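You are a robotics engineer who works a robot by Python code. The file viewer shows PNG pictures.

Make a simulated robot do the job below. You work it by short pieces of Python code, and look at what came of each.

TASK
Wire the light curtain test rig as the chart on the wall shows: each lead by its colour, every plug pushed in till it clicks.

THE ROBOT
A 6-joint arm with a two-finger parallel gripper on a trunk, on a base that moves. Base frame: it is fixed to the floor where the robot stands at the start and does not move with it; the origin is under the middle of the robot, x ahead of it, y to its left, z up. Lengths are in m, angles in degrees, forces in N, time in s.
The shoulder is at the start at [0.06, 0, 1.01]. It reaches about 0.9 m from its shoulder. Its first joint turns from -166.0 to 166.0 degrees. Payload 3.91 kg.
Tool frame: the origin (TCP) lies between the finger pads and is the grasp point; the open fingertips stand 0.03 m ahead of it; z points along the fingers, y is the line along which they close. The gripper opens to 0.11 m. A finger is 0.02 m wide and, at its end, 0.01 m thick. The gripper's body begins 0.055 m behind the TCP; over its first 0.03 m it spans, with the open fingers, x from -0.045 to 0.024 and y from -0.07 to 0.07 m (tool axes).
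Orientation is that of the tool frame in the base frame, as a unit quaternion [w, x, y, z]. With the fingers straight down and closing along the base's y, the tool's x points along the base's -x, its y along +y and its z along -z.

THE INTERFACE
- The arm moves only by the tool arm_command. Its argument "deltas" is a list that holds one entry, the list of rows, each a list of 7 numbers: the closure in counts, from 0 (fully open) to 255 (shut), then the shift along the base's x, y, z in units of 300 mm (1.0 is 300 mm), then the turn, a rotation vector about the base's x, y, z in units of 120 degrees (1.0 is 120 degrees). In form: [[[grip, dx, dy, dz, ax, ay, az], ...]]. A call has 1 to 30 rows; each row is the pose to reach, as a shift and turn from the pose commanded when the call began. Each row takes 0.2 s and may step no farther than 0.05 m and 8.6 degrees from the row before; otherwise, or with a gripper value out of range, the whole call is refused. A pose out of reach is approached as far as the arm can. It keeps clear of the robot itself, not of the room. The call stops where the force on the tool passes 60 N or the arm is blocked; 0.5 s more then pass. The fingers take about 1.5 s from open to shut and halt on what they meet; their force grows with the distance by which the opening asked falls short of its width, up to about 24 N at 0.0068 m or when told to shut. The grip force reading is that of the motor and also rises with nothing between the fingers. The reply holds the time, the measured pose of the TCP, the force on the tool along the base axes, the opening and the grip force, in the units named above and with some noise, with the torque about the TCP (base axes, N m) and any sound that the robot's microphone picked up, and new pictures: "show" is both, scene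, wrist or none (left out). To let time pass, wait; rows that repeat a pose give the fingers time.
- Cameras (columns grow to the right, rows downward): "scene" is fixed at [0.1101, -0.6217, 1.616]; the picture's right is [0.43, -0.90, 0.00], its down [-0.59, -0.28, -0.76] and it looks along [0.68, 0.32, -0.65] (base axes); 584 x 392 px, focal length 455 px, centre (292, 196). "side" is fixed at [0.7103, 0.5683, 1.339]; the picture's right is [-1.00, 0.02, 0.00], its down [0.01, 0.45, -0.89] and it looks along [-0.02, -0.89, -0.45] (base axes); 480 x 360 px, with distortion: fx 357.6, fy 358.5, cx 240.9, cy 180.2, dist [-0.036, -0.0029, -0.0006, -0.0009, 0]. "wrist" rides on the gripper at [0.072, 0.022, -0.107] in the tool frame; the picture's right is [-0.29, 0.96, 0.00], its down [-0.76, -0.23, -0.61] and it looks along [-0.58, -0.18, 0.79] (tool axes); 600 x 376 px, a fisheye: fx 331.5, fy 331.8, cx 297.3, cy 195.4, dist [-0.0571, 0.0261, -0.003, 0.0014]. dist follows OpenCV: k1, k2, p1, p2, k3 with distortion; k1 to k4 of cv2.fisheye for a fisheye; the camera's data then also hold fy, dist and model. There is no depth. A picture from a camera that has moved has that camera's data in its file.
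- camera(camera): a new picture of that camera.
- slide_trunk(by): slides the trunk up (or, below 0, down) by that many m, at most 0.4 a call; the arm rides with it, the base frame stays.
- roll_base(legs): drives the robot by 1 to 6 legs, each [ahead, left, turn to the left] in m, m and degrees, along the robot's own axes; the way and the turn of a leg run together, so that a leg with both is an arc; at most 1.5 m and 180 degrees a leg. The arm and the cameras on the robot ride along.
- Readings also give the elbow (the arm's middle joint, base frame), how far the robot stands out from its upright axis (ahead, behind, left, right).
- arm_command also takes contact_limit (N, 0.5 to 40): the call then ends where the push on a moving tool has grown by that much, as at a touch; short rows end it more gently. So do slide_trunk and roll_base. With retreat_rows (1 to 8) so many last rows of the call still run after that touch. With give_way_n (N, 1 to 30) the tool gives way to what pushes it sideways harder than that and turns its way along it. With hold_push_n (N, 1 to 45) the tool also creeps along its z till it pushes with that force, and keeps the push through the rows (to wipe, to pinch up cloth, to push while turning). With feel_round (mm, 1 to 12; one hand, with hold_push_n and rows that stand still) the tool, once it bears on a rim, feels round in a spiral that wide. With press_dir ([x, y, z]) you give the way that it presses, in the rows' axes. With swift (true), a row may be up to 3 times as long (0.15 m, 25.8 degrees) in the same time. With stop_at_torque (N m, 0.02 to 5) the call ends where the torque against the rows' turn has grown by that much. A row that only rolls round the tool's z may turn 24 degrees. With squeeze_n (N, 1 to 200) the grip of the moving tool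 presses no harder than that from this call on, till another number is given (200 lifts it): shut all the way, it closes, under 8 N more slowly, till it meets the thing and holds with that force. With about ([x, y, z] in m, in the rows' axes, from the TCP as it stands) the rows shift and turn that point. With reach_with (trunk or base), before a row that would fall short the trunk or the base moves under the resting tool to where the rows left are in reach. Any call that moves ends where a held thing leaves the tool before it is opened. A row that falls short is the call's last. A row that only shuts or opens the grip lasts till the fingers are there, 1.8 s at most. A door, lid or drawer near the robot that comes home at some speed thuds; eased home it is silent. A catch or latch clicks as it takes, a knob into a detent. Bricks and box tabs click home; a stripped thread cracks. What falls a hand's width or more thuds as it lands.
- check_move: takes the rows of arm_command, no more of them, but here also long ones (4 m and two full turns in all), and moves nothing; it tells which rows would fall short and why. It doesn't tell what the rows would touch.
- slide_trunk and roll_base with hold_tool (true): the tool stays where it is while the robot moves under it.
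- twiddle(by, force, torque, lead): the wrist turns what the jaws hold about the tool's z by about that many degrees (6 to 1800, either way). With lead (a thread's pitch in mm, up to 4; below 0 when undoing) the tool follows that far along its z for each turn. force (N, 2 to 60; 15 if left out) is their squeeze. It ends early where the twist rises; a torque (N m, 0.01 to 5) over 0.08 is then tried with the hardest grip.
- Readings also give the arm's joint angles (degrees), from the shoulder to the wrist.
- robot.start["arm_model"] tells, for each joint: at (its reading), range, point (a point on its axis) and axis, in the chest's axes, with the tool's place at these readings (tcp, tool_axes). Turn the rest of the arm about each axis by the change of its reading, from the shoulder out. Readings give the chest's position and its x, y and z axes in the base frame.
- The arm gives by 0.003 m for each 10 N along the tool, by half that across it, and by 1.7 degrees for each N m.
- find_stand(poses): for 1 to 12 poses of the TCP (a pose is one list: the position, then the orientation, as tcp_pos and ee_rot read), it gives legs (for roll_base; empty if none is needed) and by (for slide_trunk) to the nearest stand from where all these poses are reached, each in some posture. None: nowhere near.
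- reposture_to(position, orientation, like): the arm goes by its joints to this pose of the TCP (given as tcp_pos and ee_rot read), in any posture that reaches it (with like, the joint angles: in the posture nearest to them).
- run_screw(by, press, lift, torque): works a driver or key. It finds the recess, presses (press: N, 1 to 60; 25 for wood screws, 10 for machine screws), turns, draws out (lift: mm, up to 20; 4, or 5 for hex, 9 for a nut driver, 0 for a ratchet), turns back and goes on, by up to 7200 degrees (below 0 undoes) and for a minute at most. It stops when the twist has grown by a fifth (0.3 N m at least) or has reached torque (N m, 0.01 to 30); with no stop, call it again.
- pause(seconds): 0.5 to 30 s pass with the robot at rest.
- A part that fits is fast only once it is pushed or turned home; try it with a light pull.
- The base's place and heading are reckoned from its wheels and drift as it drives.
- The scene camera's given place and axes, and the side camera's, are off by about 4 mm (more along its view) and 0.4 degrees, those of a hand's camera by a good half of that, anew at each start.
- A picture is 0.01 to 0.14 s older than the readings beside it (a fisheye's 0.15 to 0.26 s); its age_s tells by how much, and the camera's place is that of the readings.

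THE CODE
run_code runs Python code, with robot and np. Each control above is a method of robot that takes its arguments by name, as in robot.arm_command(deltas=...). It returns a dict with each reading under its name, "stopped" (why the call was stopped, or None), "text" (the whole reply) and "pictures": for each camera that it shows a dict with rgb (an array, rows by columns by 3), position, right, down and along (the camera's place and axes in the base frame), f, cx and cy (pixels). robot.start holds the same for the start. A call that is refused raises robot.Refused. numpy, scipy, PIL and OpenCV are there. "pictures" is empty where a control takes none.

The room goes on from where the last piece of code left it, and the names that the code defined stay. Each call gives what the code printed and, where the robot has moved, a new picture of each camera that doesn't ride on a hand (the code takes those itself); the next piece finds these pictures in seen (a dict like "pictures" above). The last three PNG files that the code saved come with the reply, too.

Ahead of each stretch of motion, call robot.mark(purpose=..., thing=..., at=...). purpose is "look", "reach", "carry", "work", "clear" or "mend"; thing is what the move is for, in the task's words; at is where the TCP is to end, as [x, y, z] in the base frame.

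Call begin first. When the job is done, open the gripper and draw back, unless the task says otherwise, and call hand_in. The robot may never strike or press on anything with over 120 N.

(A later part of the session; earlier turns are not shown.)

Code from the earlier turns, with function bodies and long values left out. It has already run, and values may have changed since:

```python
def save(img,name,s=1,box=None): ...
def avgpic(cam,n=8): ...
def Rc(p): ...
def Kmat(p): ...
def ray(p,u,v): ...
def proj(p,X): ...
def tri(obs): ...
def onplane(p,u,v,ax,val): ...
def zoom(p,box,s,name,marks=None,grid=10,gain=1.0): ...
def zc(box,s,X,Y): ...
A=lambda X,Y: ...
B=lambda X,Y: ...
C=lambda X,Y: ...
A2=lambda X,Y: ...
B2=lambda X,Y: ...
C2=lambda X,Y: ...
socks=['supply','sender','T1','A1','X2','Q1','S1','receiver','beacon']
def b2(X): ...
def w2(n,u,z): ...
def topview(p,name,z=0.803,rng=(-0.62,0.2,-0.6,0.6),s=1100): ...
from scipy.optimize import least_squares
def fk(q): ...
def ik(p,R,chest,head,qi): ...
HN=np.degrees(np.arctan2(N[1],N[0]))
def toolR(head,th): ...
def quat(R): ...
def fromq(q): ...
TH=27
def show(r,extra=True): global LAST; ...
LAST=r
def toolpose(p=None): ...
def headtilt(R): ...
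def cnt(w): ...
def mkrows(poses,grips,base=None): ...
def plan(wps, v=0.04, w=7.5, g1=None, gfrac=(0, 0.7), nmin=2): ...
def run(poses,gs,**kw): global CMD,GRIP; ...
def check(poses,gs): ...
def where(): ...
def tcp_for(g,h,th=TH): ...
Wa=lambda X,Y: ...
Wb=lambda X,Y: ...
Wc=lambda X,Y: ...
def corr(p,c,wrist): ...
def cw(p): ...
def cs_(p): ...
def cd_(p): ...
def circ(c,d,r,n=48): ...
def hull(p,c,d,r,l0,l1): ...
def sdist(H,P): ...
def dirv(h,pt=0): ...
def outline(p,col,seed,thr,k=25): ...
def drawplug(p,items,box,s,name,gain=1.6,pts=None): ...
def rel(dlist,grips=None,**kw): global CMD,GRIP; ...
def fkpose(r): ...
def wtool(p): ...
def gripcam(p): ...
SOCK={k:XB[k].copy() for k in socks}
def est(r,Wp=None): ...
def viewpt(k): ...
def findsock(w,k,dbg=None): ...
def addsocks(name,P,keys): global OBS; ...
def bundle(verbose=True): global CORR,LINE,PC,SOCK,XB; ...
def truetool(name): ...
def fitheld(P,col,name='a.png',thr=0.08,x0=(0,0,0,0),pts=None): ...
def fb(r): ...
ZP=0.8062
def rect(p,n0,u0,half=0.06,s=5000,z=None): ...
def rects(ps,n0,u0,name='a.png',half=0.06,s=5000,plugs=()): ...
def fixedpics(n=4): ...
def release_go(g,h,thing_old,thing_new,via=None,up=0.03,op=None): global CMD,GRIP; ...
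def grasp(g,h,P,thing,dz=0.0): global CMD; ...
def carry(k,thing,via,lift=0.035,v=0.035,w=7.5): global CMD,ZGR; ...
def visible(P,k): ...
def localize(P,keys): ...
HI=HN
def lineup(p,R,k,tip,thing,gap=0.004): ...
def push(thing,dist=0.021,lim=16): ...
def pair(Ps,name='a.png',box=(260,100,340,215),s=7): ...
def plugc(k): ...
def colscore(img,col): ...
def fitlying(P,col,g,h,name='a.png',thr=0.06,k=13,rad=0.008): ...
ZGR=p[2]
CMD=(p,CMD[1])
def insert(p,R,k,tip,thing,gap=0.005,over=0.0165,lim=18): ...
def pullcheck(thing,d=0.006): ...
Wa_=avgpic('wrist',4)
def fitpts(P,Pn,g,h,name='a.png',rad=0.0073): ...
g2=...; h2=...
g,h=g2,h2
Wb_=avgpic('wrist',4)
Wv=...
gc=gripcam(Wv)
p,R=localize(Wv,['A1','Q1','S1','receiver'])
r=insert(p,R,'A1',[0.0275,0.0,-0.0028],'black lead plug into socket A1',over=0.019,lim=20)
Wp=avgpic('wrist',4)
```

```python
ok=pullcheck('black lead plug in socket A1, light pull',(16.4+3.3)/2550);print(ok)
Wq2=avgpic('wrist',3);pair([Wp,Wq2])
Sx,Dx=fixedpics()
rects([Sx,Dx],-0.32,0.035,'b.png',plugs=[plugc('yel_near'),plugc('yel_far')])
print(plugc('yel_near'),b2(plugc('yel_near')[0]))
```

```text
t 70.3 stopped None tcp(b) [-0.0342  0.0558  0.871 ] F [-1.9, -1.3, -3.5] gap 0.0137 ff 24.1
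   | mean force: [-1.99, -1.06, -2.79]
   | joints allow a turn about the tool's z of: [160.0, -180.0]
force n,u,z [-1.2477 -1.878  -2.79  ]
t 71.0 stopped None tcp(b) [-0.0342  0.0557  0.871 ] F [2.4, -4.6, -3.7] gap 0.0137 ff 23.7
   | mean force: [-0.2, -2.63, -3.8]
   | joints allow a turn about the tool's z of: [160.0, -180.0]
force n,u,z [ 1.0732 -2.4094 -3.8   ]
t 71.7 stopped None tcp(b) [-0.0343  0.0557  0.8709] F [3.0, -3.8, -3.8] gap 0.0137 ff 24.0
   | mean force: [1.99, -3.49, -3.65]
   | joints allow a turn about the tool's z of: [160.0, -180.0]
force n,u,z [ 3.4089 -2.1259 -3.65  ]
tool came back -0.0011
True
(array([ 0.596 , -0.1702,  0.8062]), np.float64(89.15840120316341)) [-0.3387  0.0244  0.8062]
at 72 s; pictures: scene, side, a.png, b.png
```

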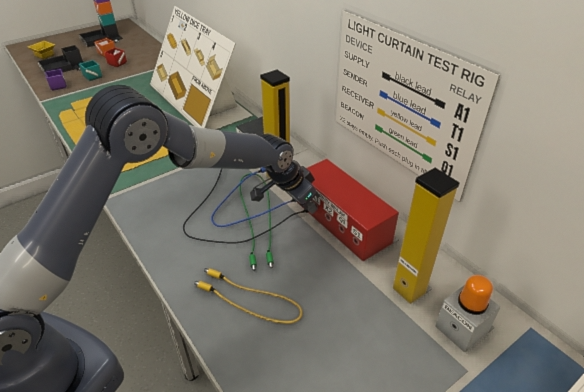

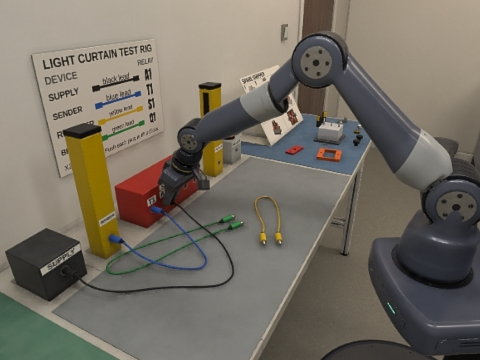

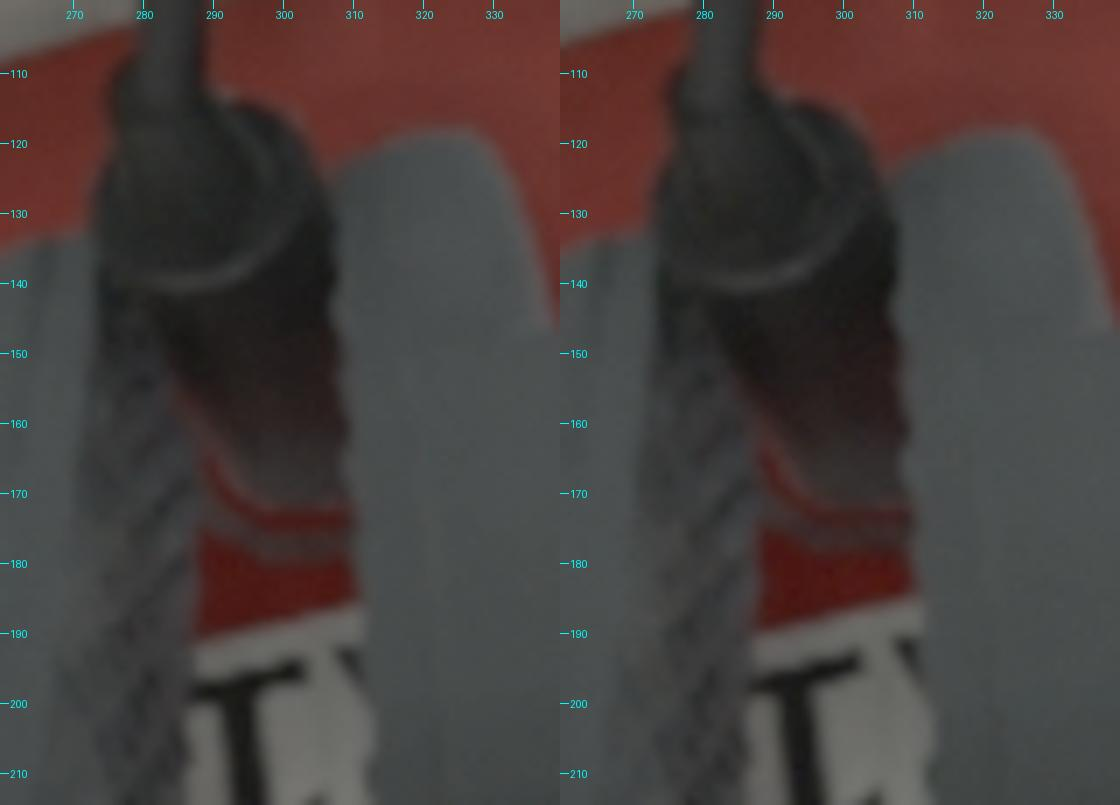

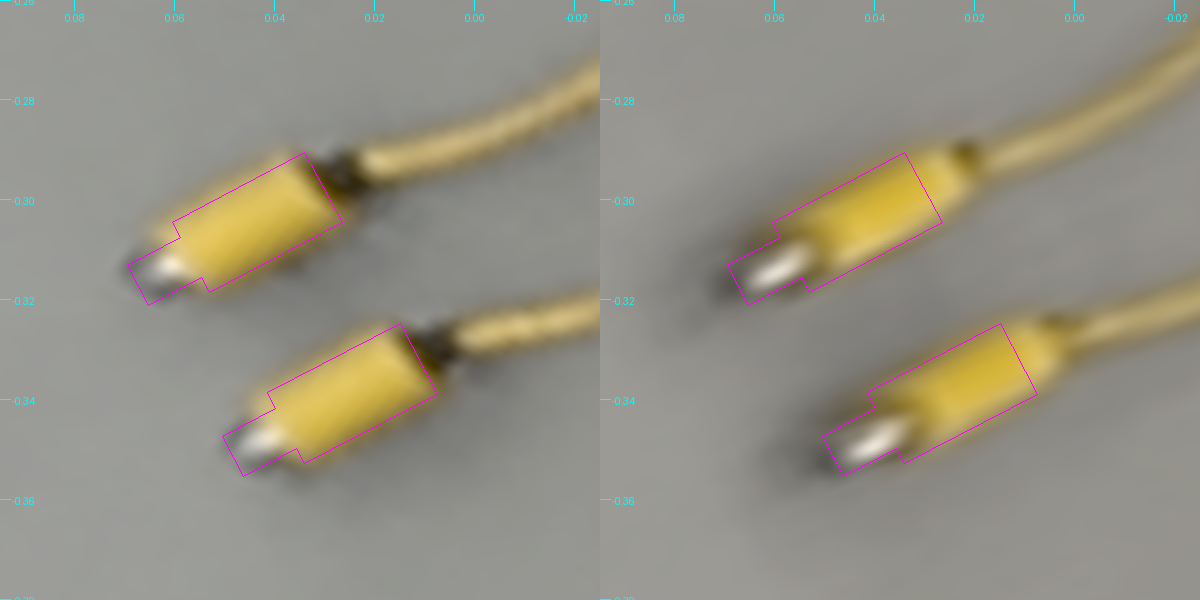

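```python
g,h=plugc('yel_far')
r=release_go(g,h,'black lead plug in socket A1','yellow lead, first plug',via=[(tcp_for(w2(-0.17,0.045,0.895),HI+55),HI+55,TH)])
Wa_=avgpic('wrist',4)
g2,h2=fitlying(Wa_,'yellow',g,h,thr=0.14,k=45,rad=0.0077)
Sx,Dx=fixedpics();zoom(Dx,(40,190,210,300),7,'b.png')
```

```text
t 72.9 stopped None tcp(b) [-0.0354  0.0561  0.8715] F [0.5, -0.6, 0.8] gap 0.0307 ff 0.0
   | mean force: [0.32, -0.49, -0.46]
   | joints allow a turn about the tool's z of: [160.0, -180.0]
19 every row is in reach
t 77.3 stopped None tcp(b) [-0.2992  0.0317  0.8621] F [0.1, -0.4, 0.3] gap 0.0307 ff 0.1
   | joints allow a turn about the tool's z of: [310.0, -30.0]
tool [ 0.634  -0.18    0.8635] b [-0.3006  0.0339  0.8635] head,tilt,roll [89.82 27.16  0.18] cmd err [-0.001   0.0024  0.0024]
plug [-0.3078  0.0512  0.8062] head 90.4 res 0.54 moved [-0.0033  0.0077  0.    ]
at 77 s; pictures: scene, side, a.png, b.png
```

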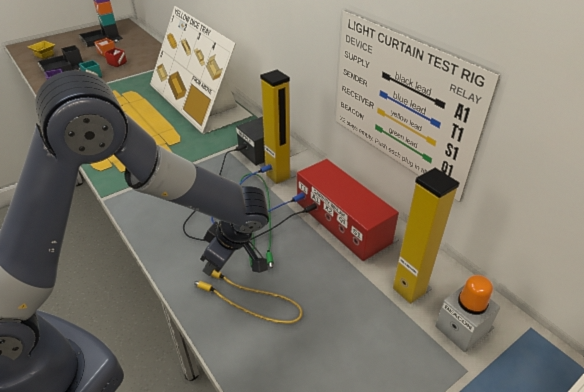

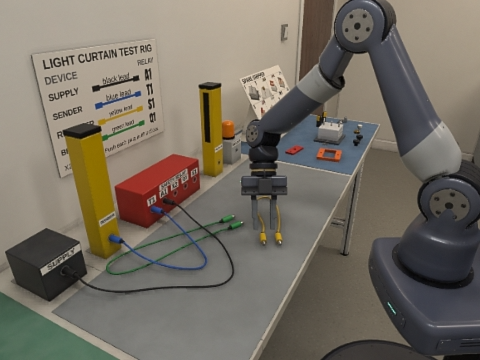

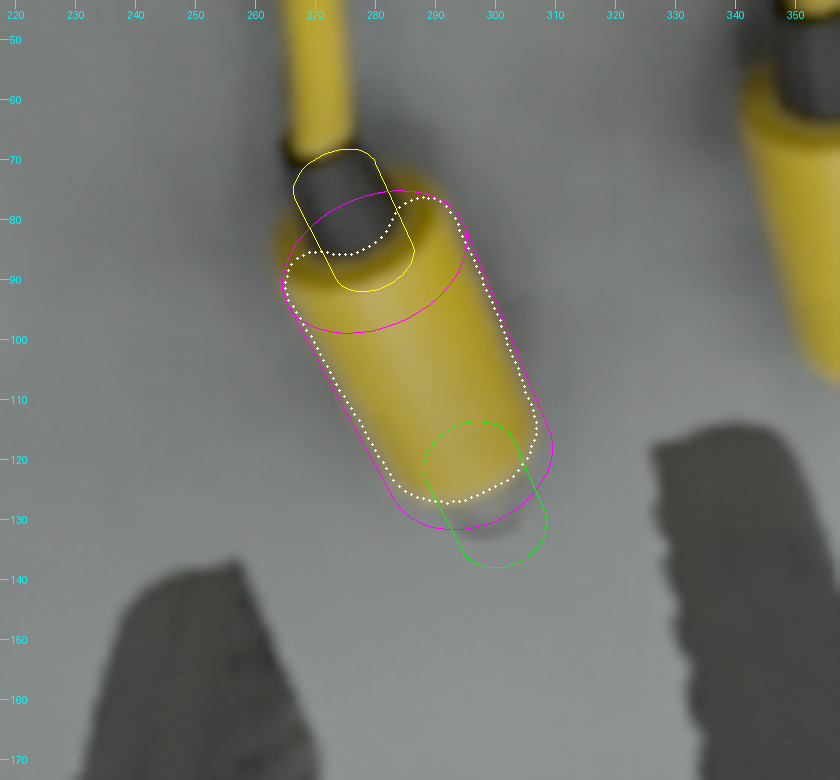

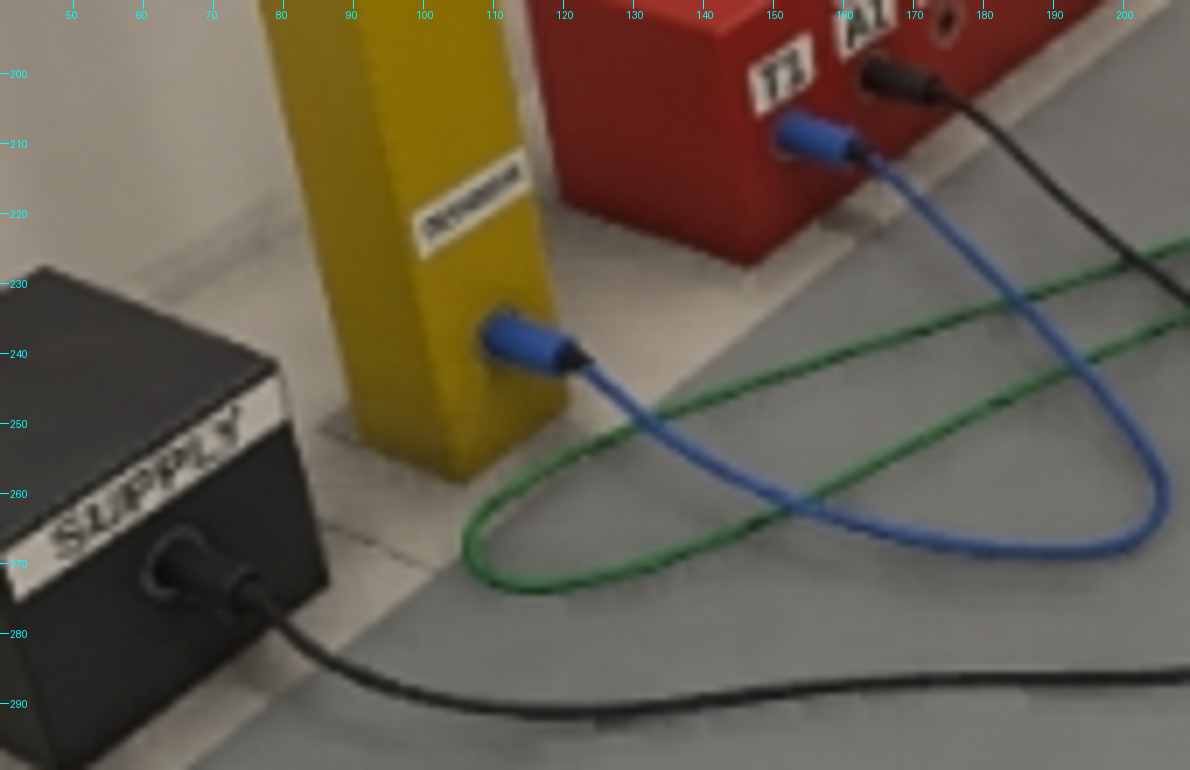

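```python
def fixz(P):
    p,R=toolpose(P);zb=0.3*p[2]+0.5*LAST['tcp_pos'][2]+0.2*(CMD[0][2] if CMD is not None else p[2])
    Q=dict(P);Q['position']=P['position']+[0,0,zb-p[2]];return Q
Wa_=fixz(Wa_)
g2,h2=fitpts(Wa_,[zc((218,44),6,*q) for q in [(274,250),(280,290),(335,390),(393,487),(445,506),(495,493),(535,450),(500,320),(450,195),(405,165)]],g,h,rad=0.0077)
g,h=g2,h2
r=grasp(g,h,Wa_,'yellow lead, first plug',dz=-0.0002)
Wb_=avgpic('wrist',4)
drawplug(gripcam(Wb_),[(np.zeros(3),dirv(0))],(250,95,350,215),8,'b.png',gain=1.6)
```

```text
plug [-0.3058  0.047   0.8062] head 90.3 res 0.49 moved [-0.0013  0.0034  0.    ]
t 79.2 stopped None tcp(b) [-0.299   0.0336  0.8307] F [-1.1, 0.0, -0.3] gap 0.0139 ff 23.7
   | mean force: [0.18, 0.24, -0.04]
   | joints allow a turn about the tool's z of: [310.0, -30.0]
tool [ 0.635  -0.1809  0.8317] b [-0.2993  0.0335  0.8317] head,tilt,roll [90.75 27.24  0.29] cmd err [-0.0008 -0.0022  0.0007]
at 79 s; pictures: scene, side, a.png, b.png
```

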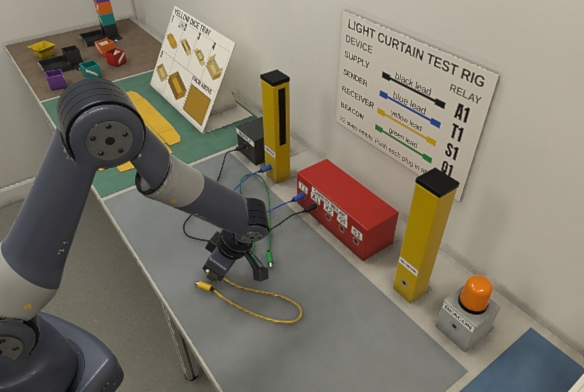

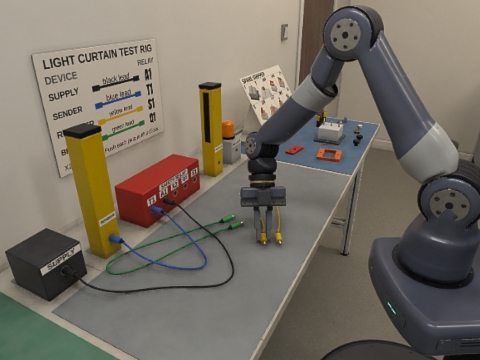

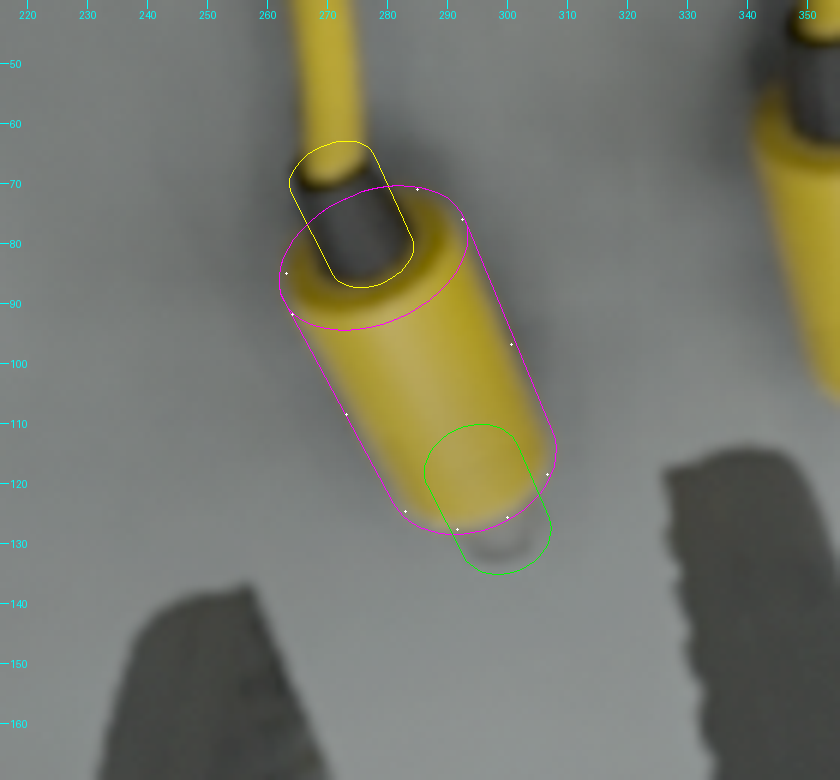

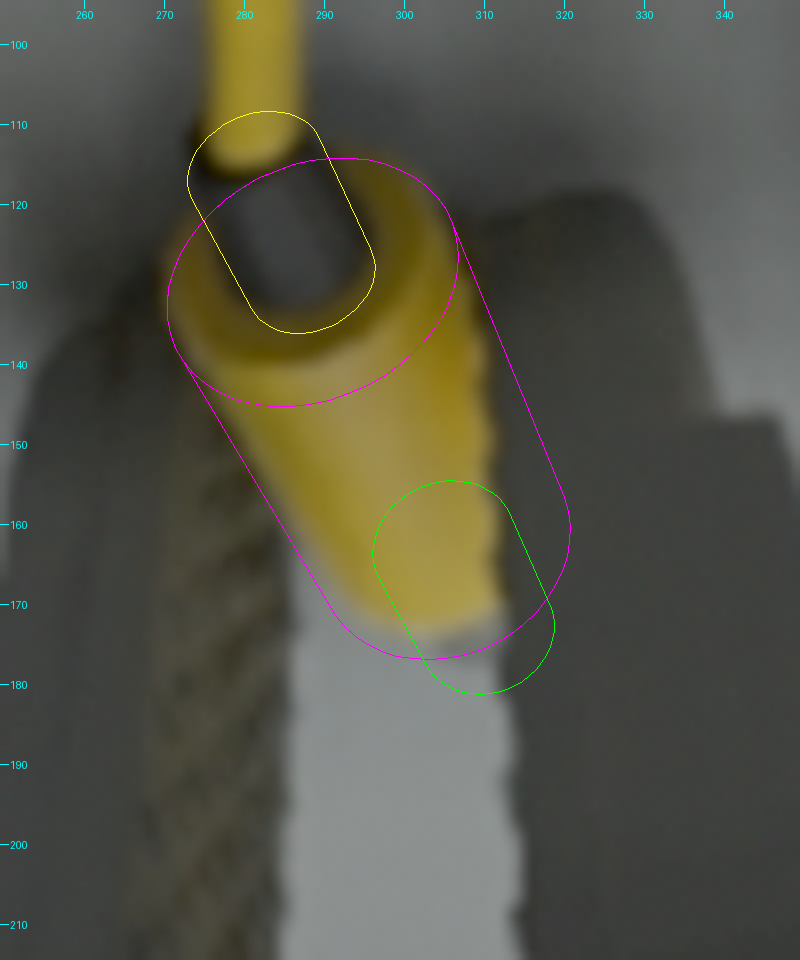

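```python
r=carry('receiver','yellow lead plug to the RECEIVER socket',[(-0.28,-0.02,0.885,72),(-0.18,-0.17,0.90,15),(-0.11,-0.228,0.868,-20)])
Wv=avgpic('wrist',4);w=cw(Wv);print(ZGR)
zoom(Wv,(0,0,600,376),2,'b.png',gain=1.4,grid=50,marks=proj(w,[SOCK[k] for k in socks]))
pair([Wb_,Wv])
Sx,Dx=fixedpics(2);topview(Dx,'c.png')
```

```text
20 every row is in reach
t 84.2 stopped None tcp(b) [-0.0746 -0.2331  0.87  ] F [-0.2, -0.1, 0.2] gap 0.0139 ff 24.4
   | joints allow a turn about the tool's z of: [210.0, -130.0]
tool [ 0.7059 -0.5216  0.8706] b [-0.0751 -0.2326  0.8706] head,tilt,roll [-28.19  26.81   0.31] cmd err [-0.0003  0.0015  0.0001]
0.8311841525611858
at 84 s; pictures: scene, side, b.png, a.png, c.png
```

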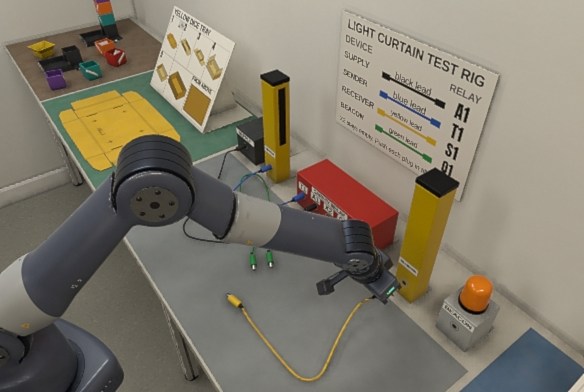

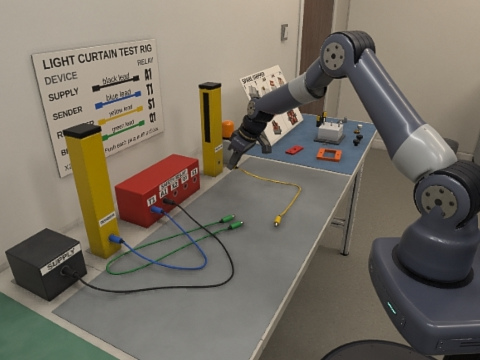

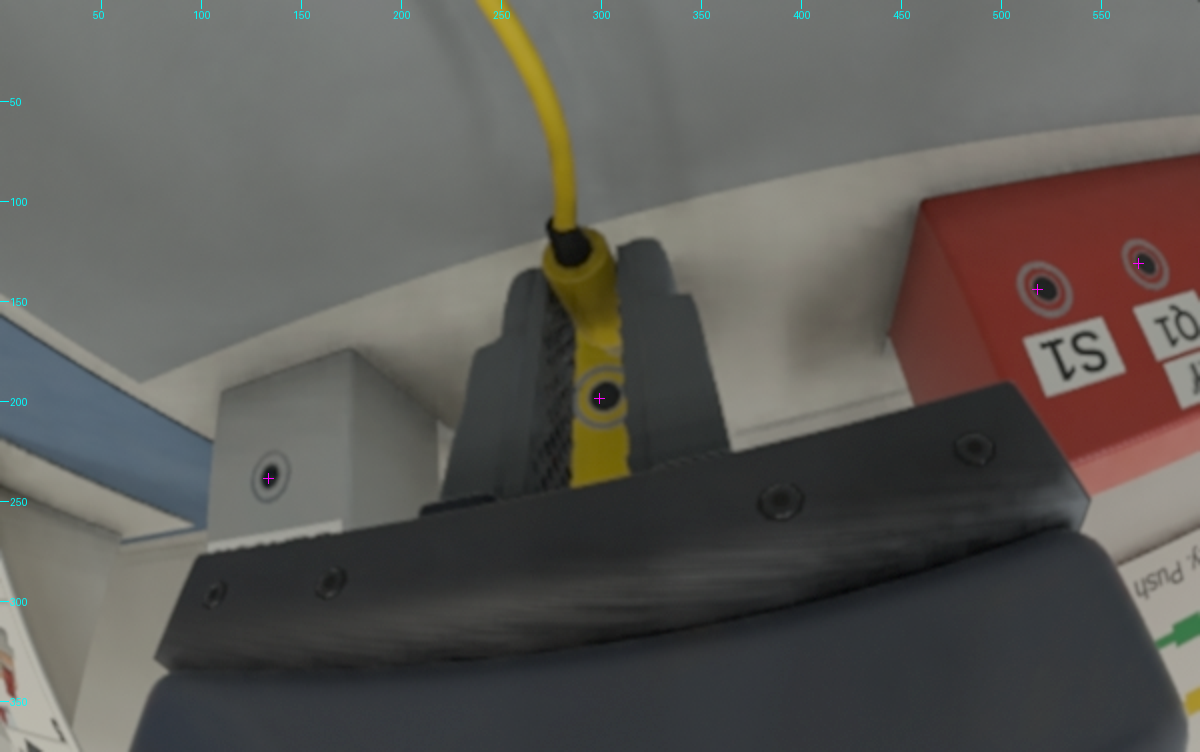

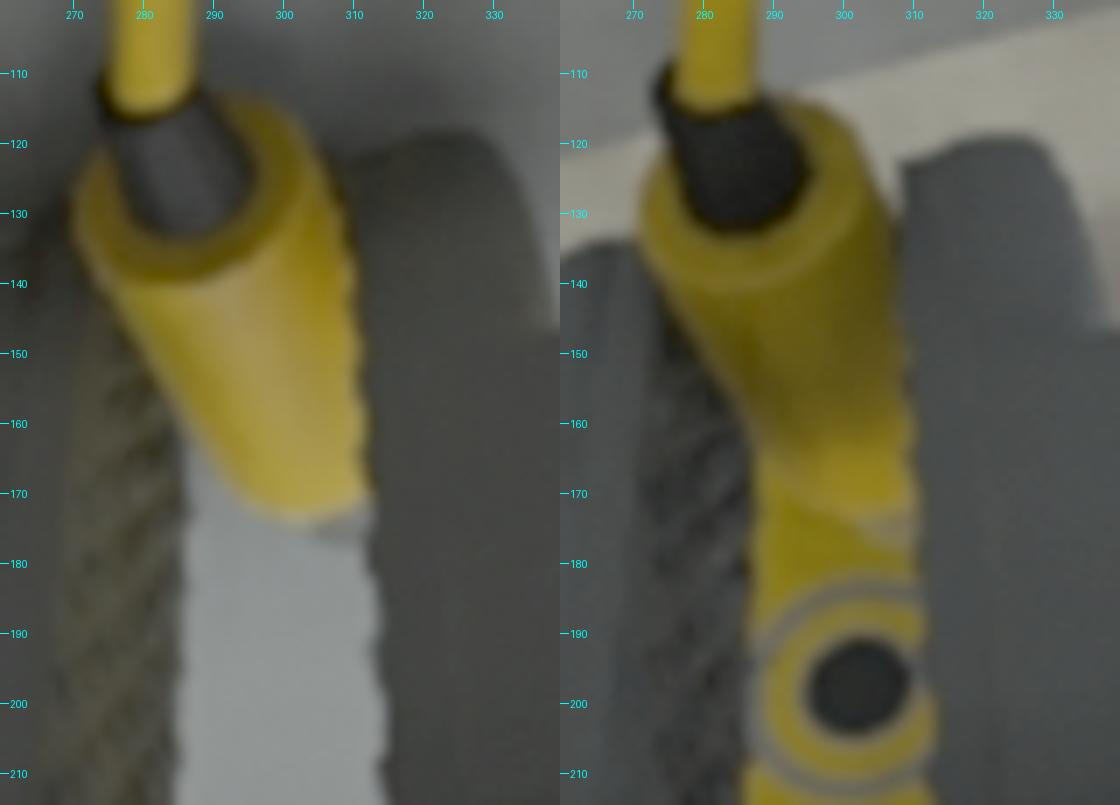

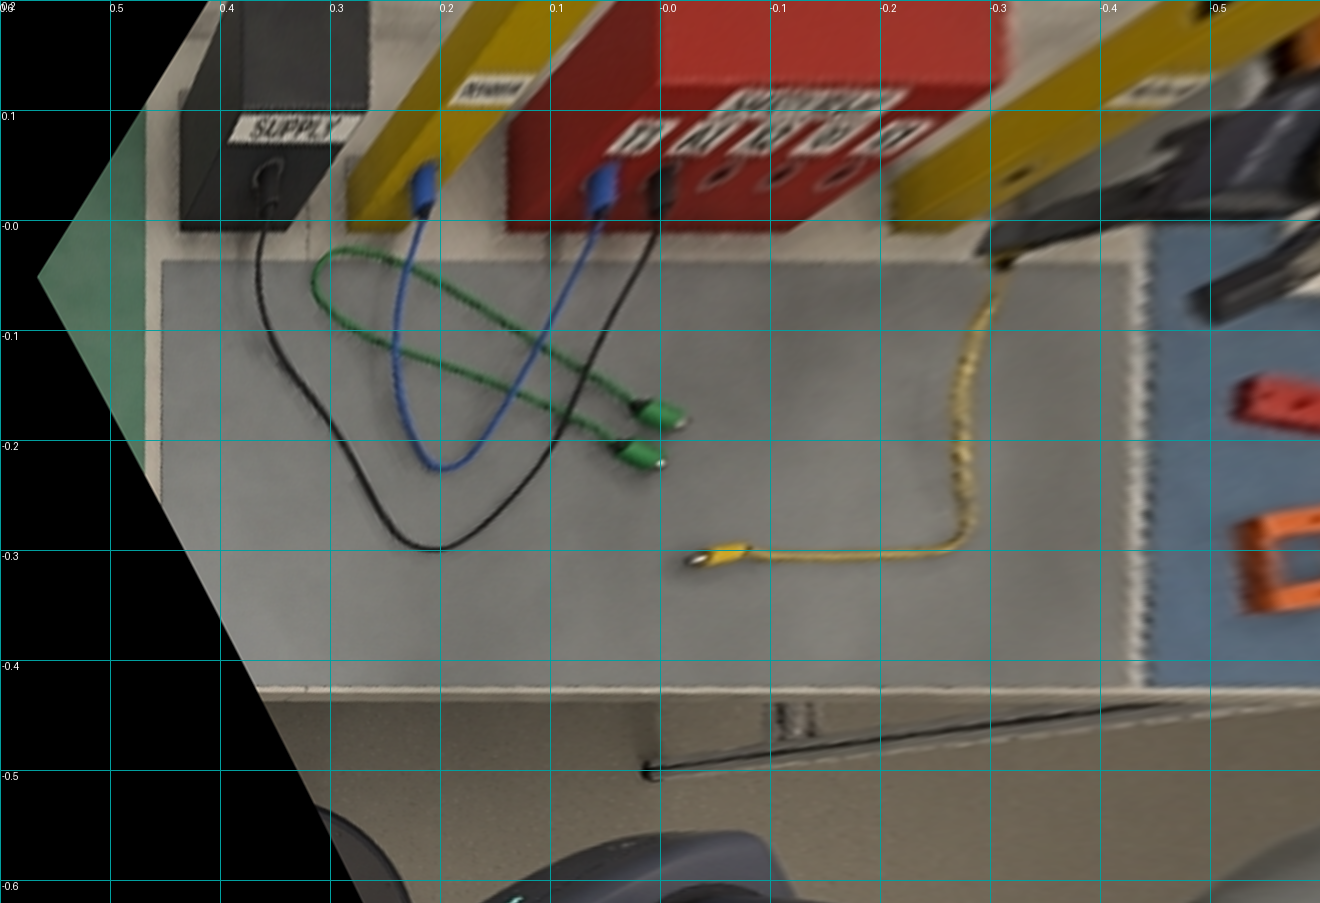

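```python
addsocks('W11',Wv,['receiver','beacon','S1','Q1']);bundle()
for k in socks: print(k,b2(SOCK[k]))
p,R=truetool('W11')
r=insert(p,R,'receiver',[0.0255,0.0,-0.001],'yellow lead plug into the RECEIVER socket',over=0.019,lim=22)
Wp=avgpic('wrist',4);pair([Wv,Wp])
```

```text
cost 23.655869499664718 306 line [-0.0071  0.0014  0.8439]
W [ 0.0002 -0.0008  0.003 ] [ 0.1678  0.048  -0.1169]
W1 [ 0.0005  0.0004 -0.0002] [ 0.0812 -0.0962 -0.0047]
W10 [-0.0001 -0.0001  0.0004] [-0.0298 -0.0256 -0.0724]
W11 [-0.0004  0.      0.0008] [0.0344 0.0732 0.1237]
W2 [ 0.0007 -0.0004 -0.0001] [-0.0429 -0.1354  0.0815]
W5 [-0.0006 -0.0001 -0.0025] [ 0.0022  0.2692 -0.2069]
supply [-0.0066  0.3848  0.8439]
sender [-0.0068  0.2546  0.844 ]
T1 [-0.007   0.105   0.8439]
A1 [-0.007   0.055   0.8439]
X2 [-0.0071  0.0054  0.8439]
Q1 [-0.0072 -0.0446  0.844 ]
S1 [-0.0073 -0.0945  0.844 ]
receiver [-0.0075 -0.2449  0.8439]
beacon [-0.0077 -0.3748  0.8439]
socket in grip frame [ 0.0543 -0.0118 -0.0011] [-28.2   26.8    0.17]
move [ 0.0238 -0.0118 -0.0002]
t 87.1 stopped None tcp(b) [-0.033  -0.2454  0.8702] F [-13.2, 8.5, 2.0] gap 0.0138 ff 23.7
   | joints allow a turn about the tool's z of: [200.0, -140.0]
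   | heard: snap
tool [ 0.7386 -0.5527  0.8714] b [-0.0316 -0.2444  0.8714] head,tilt,roll [-28.11  25.98   0.39] cmd err [-0.0041  0.0035  0.0011]
force n,u,z [-15.6533   1.21     2.    ] [0.15, 0.19, 0.01]
at 87 s; pictures: scene, side, c.png, a.png
```

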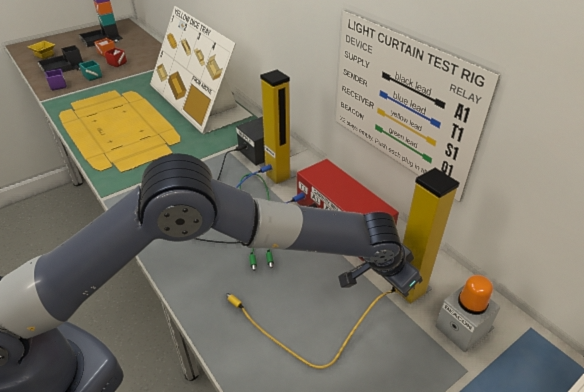

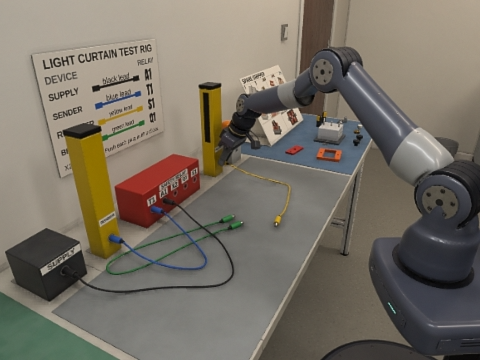

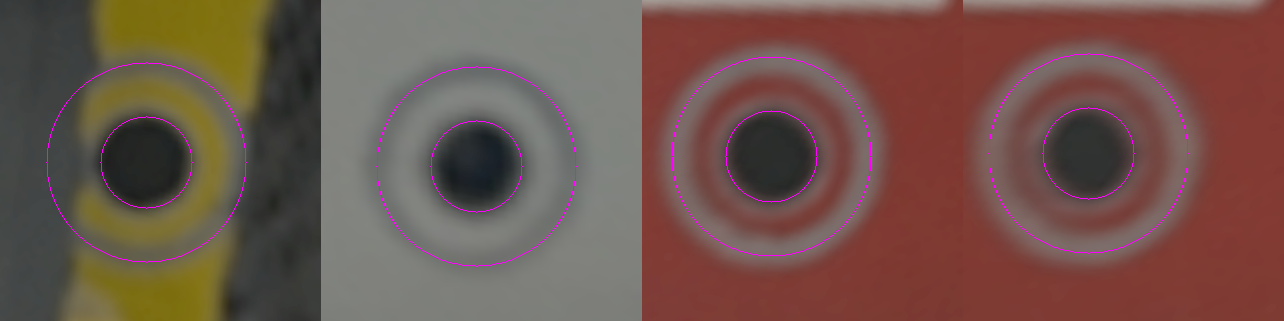

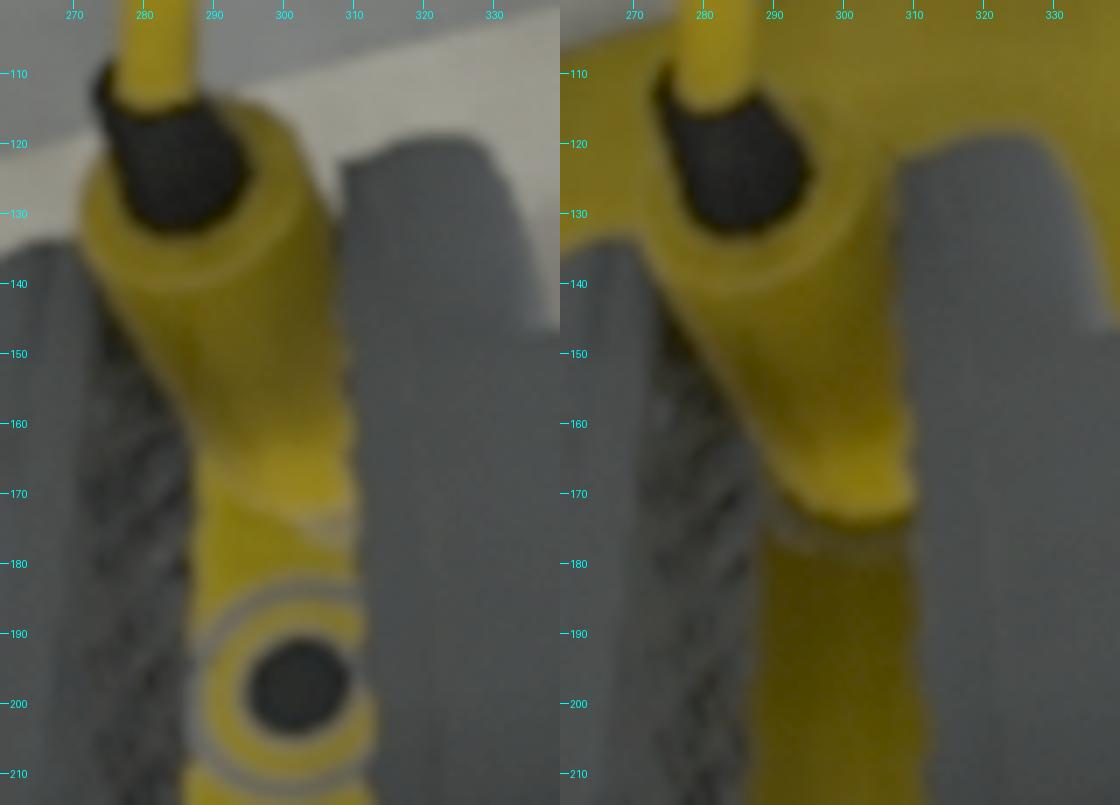

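```python
ok=pullcheck('yellow lead plug in the RECEIVER socket, light pull',0.0085);print(ok)
Wq2=avgpic('wrist',3);pair([Wp,Wq2])
Sx,Dx=fixedpics()
def fitfixed(Ps,col,n0,u0,hrel,thr):
    g0=w2(n0,u0,ZP);h0=HN+hrel
    return g0,h0
g=w2(-0.303,-0.05,ZP);h=HN+105
rects([Sx,Dx],-0.30,-0.05,'b.png',plugs=[(g,h)])
```

```text
t 88.0 stopped None tcp(b) [-0.0334 -0.2453  0.8698] F [3.6, -0.8, -1.5] gap 0.0138 ff 23.6
   | mean force: [3.73, -1.03, -2.32]
   | joints allow a turn about the tool's z of: [200.0, -140.0]
force n,u,z [ 3.7716  0.8653 -2.32  ]
tool came back -0.0005
True
at 88 s; pictures: scene, side, a.png, b.png
```

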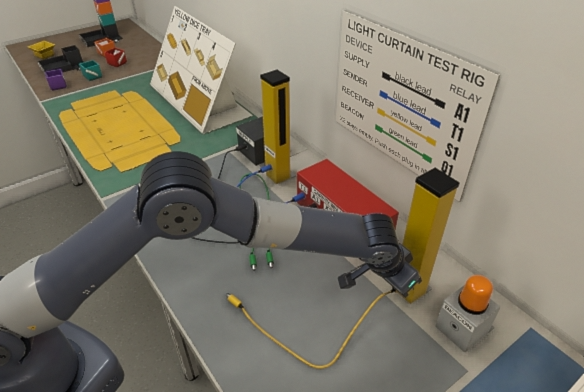

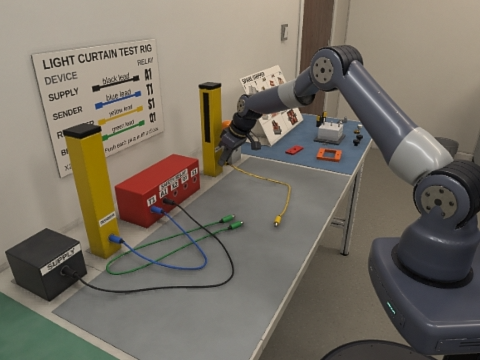

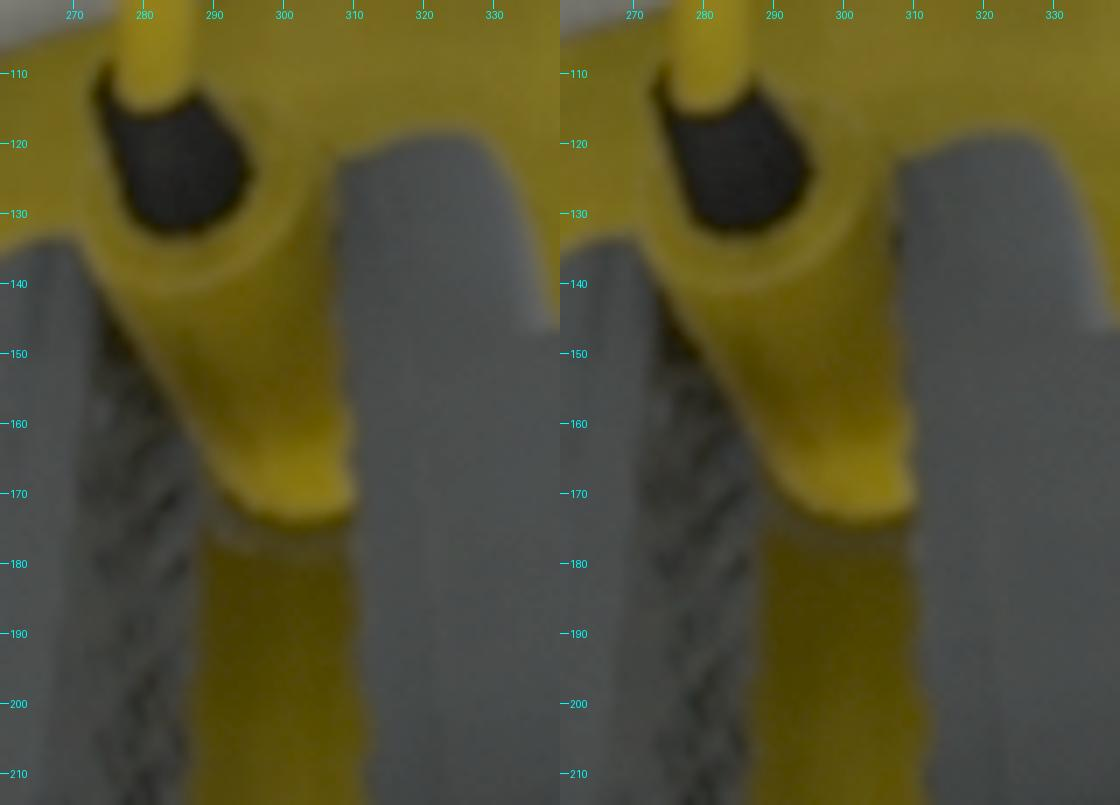

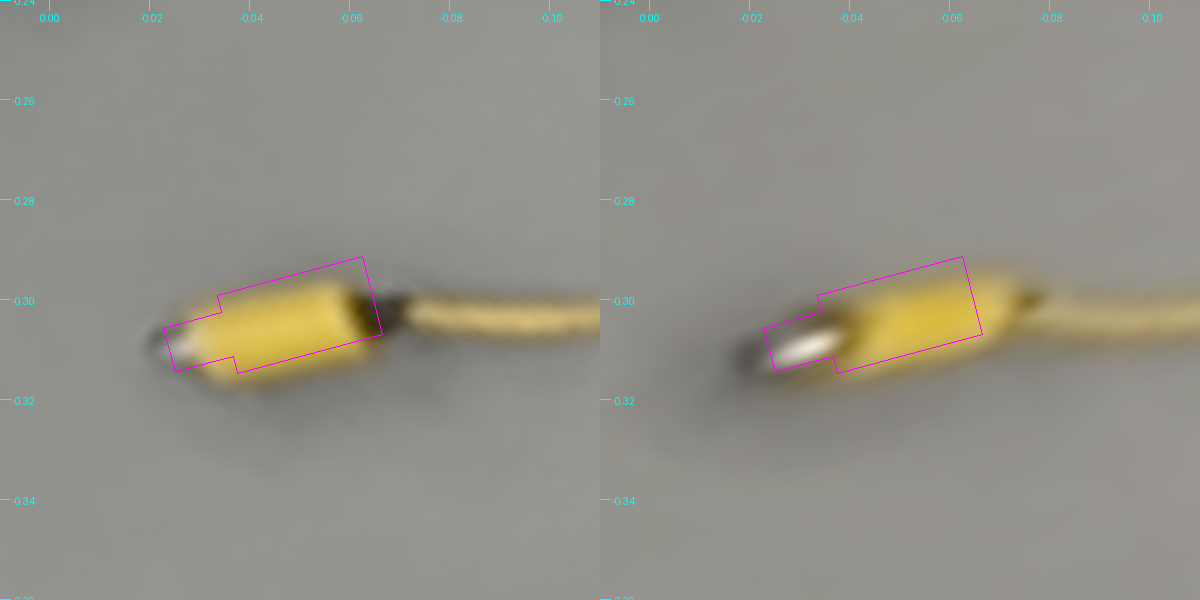

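```python
g=w2(-0.306,-0.047,ZP);h=HN+100
r=release_go(g,h,'yellow lead plug in the RECEIVER socket','yellow lead, second plug',via=[(tcp_for(w2(-0.18,-0.16,0.89),HI+45),HI+45,TH)])
Wa_=fixz(avgpic('wrist',4))
g2,h2=fitlying(Wa_,'yellow',g,h,thr=0.12,k=11,rad=0.0079)
```

```text
t 89.5 stopped None tcp(b) [-0.0343 -0.2446  0.8703] F [-0.3, 0.0, 0.1] gap 0.0305 ff 0.1
   | mean force: [-0.38, 0.24, -0.16]
   | joints allow a turn about the tool's z of: [200.0, -140.0]
16 every row is in reach
t 93.6 stopped None tcp(b) [-0.3065 -0.0605  0.8607] F [0.8, -0.7, 0.9] gap 0.0305 ff 0.0
   | joints allow a turn about the tool's z of: [310.0, -30.0]
tool [ 0.5843 -0.2601  0.8624] b [-0.3063 -0.0602  0.8624] head,tilt,roll [71.39 27.27 -0.23] cmd err [-0.0025  0.0005  0.0013]
plug [-0.3053 -0.0478  0.8062] head 70.6 res 0.61 moved [ 0.0007 -0.0008  0.    ]
at 94 s; pictures: scene, side, a.png
```

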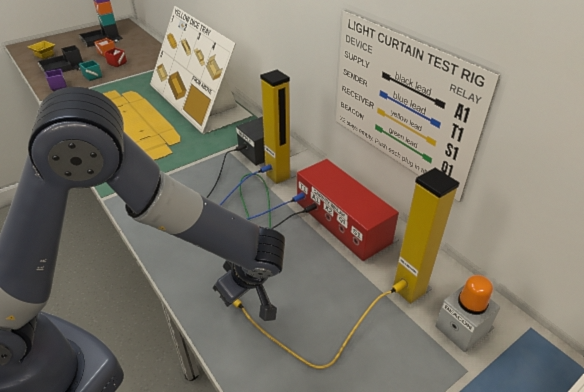

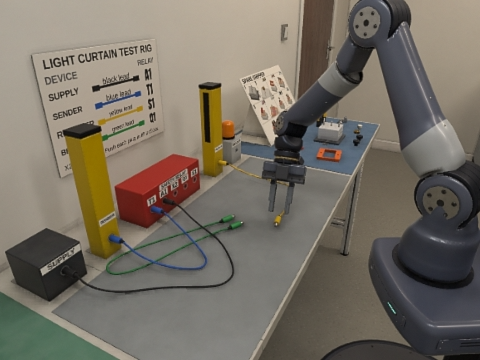

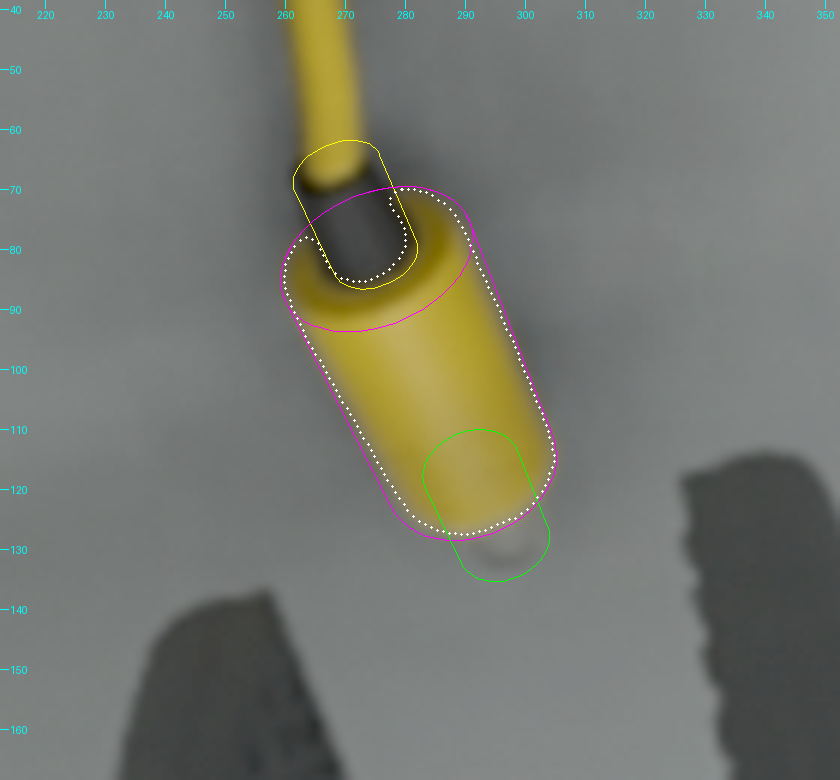

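```python
g,h=g2,h2
r=grasp(g,h,Wa_,'yellow lead, second plug',dz=-0.0002)
Wb_=avgpic('wrist',4)
if 0.0125<r['finger_gap']<0.015:
    r=carry('S1','yellow lead plug to socket S1',[(-0.26,-0.06,0.875,48),(-0.14,-0.08,0.875,-12)])
    Wv=avgpic('wrist',4);w=cw(Wv);print(ZGR)
    zoom(Wv,(0,0,600,376),2,'b.png',gain=1.4,grid=50,marks=proj(w,[SOCK[k] for k in socks]))
    pair([Wb_,Wv])
```

```text
t 95.7 stopped None tcp(b) [-0.304  -0.059   0.8313] F [0.4, -0.2, 0.9] gap 0.0133 ff 24.3
   | mean force: [0.23, -0.3, -0.11]
   | joints allow a turn about the tool's z of: [310.0, -30.0]
tool [ 0.5878 -0.26    0.8325] b [-0.3033 -0.0585  0.8325] head,tilt,roll [70.57 27.33 -0.12] cmd err [0.0009 0.0017 0.0016]
17 every row is in reach
t 100.1 stopped None tcp(b) [-0.0749 -0.0859  0.8687] F [0.0, -0.9, 0.0] gap 0.0133 ff 24.0
   | joints allow a turn about the tool's z of: [190.0, -150.0]
tool [ 0.7764 -0.3928  0.8695] b [-0.0743 -0.0857  0.8695] head,tilt,roll [-28.48  27.35   0.01] cmd err [-0.0009 -0.0031 -0.0014]
0.8319002467412059
at 100 s; pictures: scene, side, b.png, a.png
```

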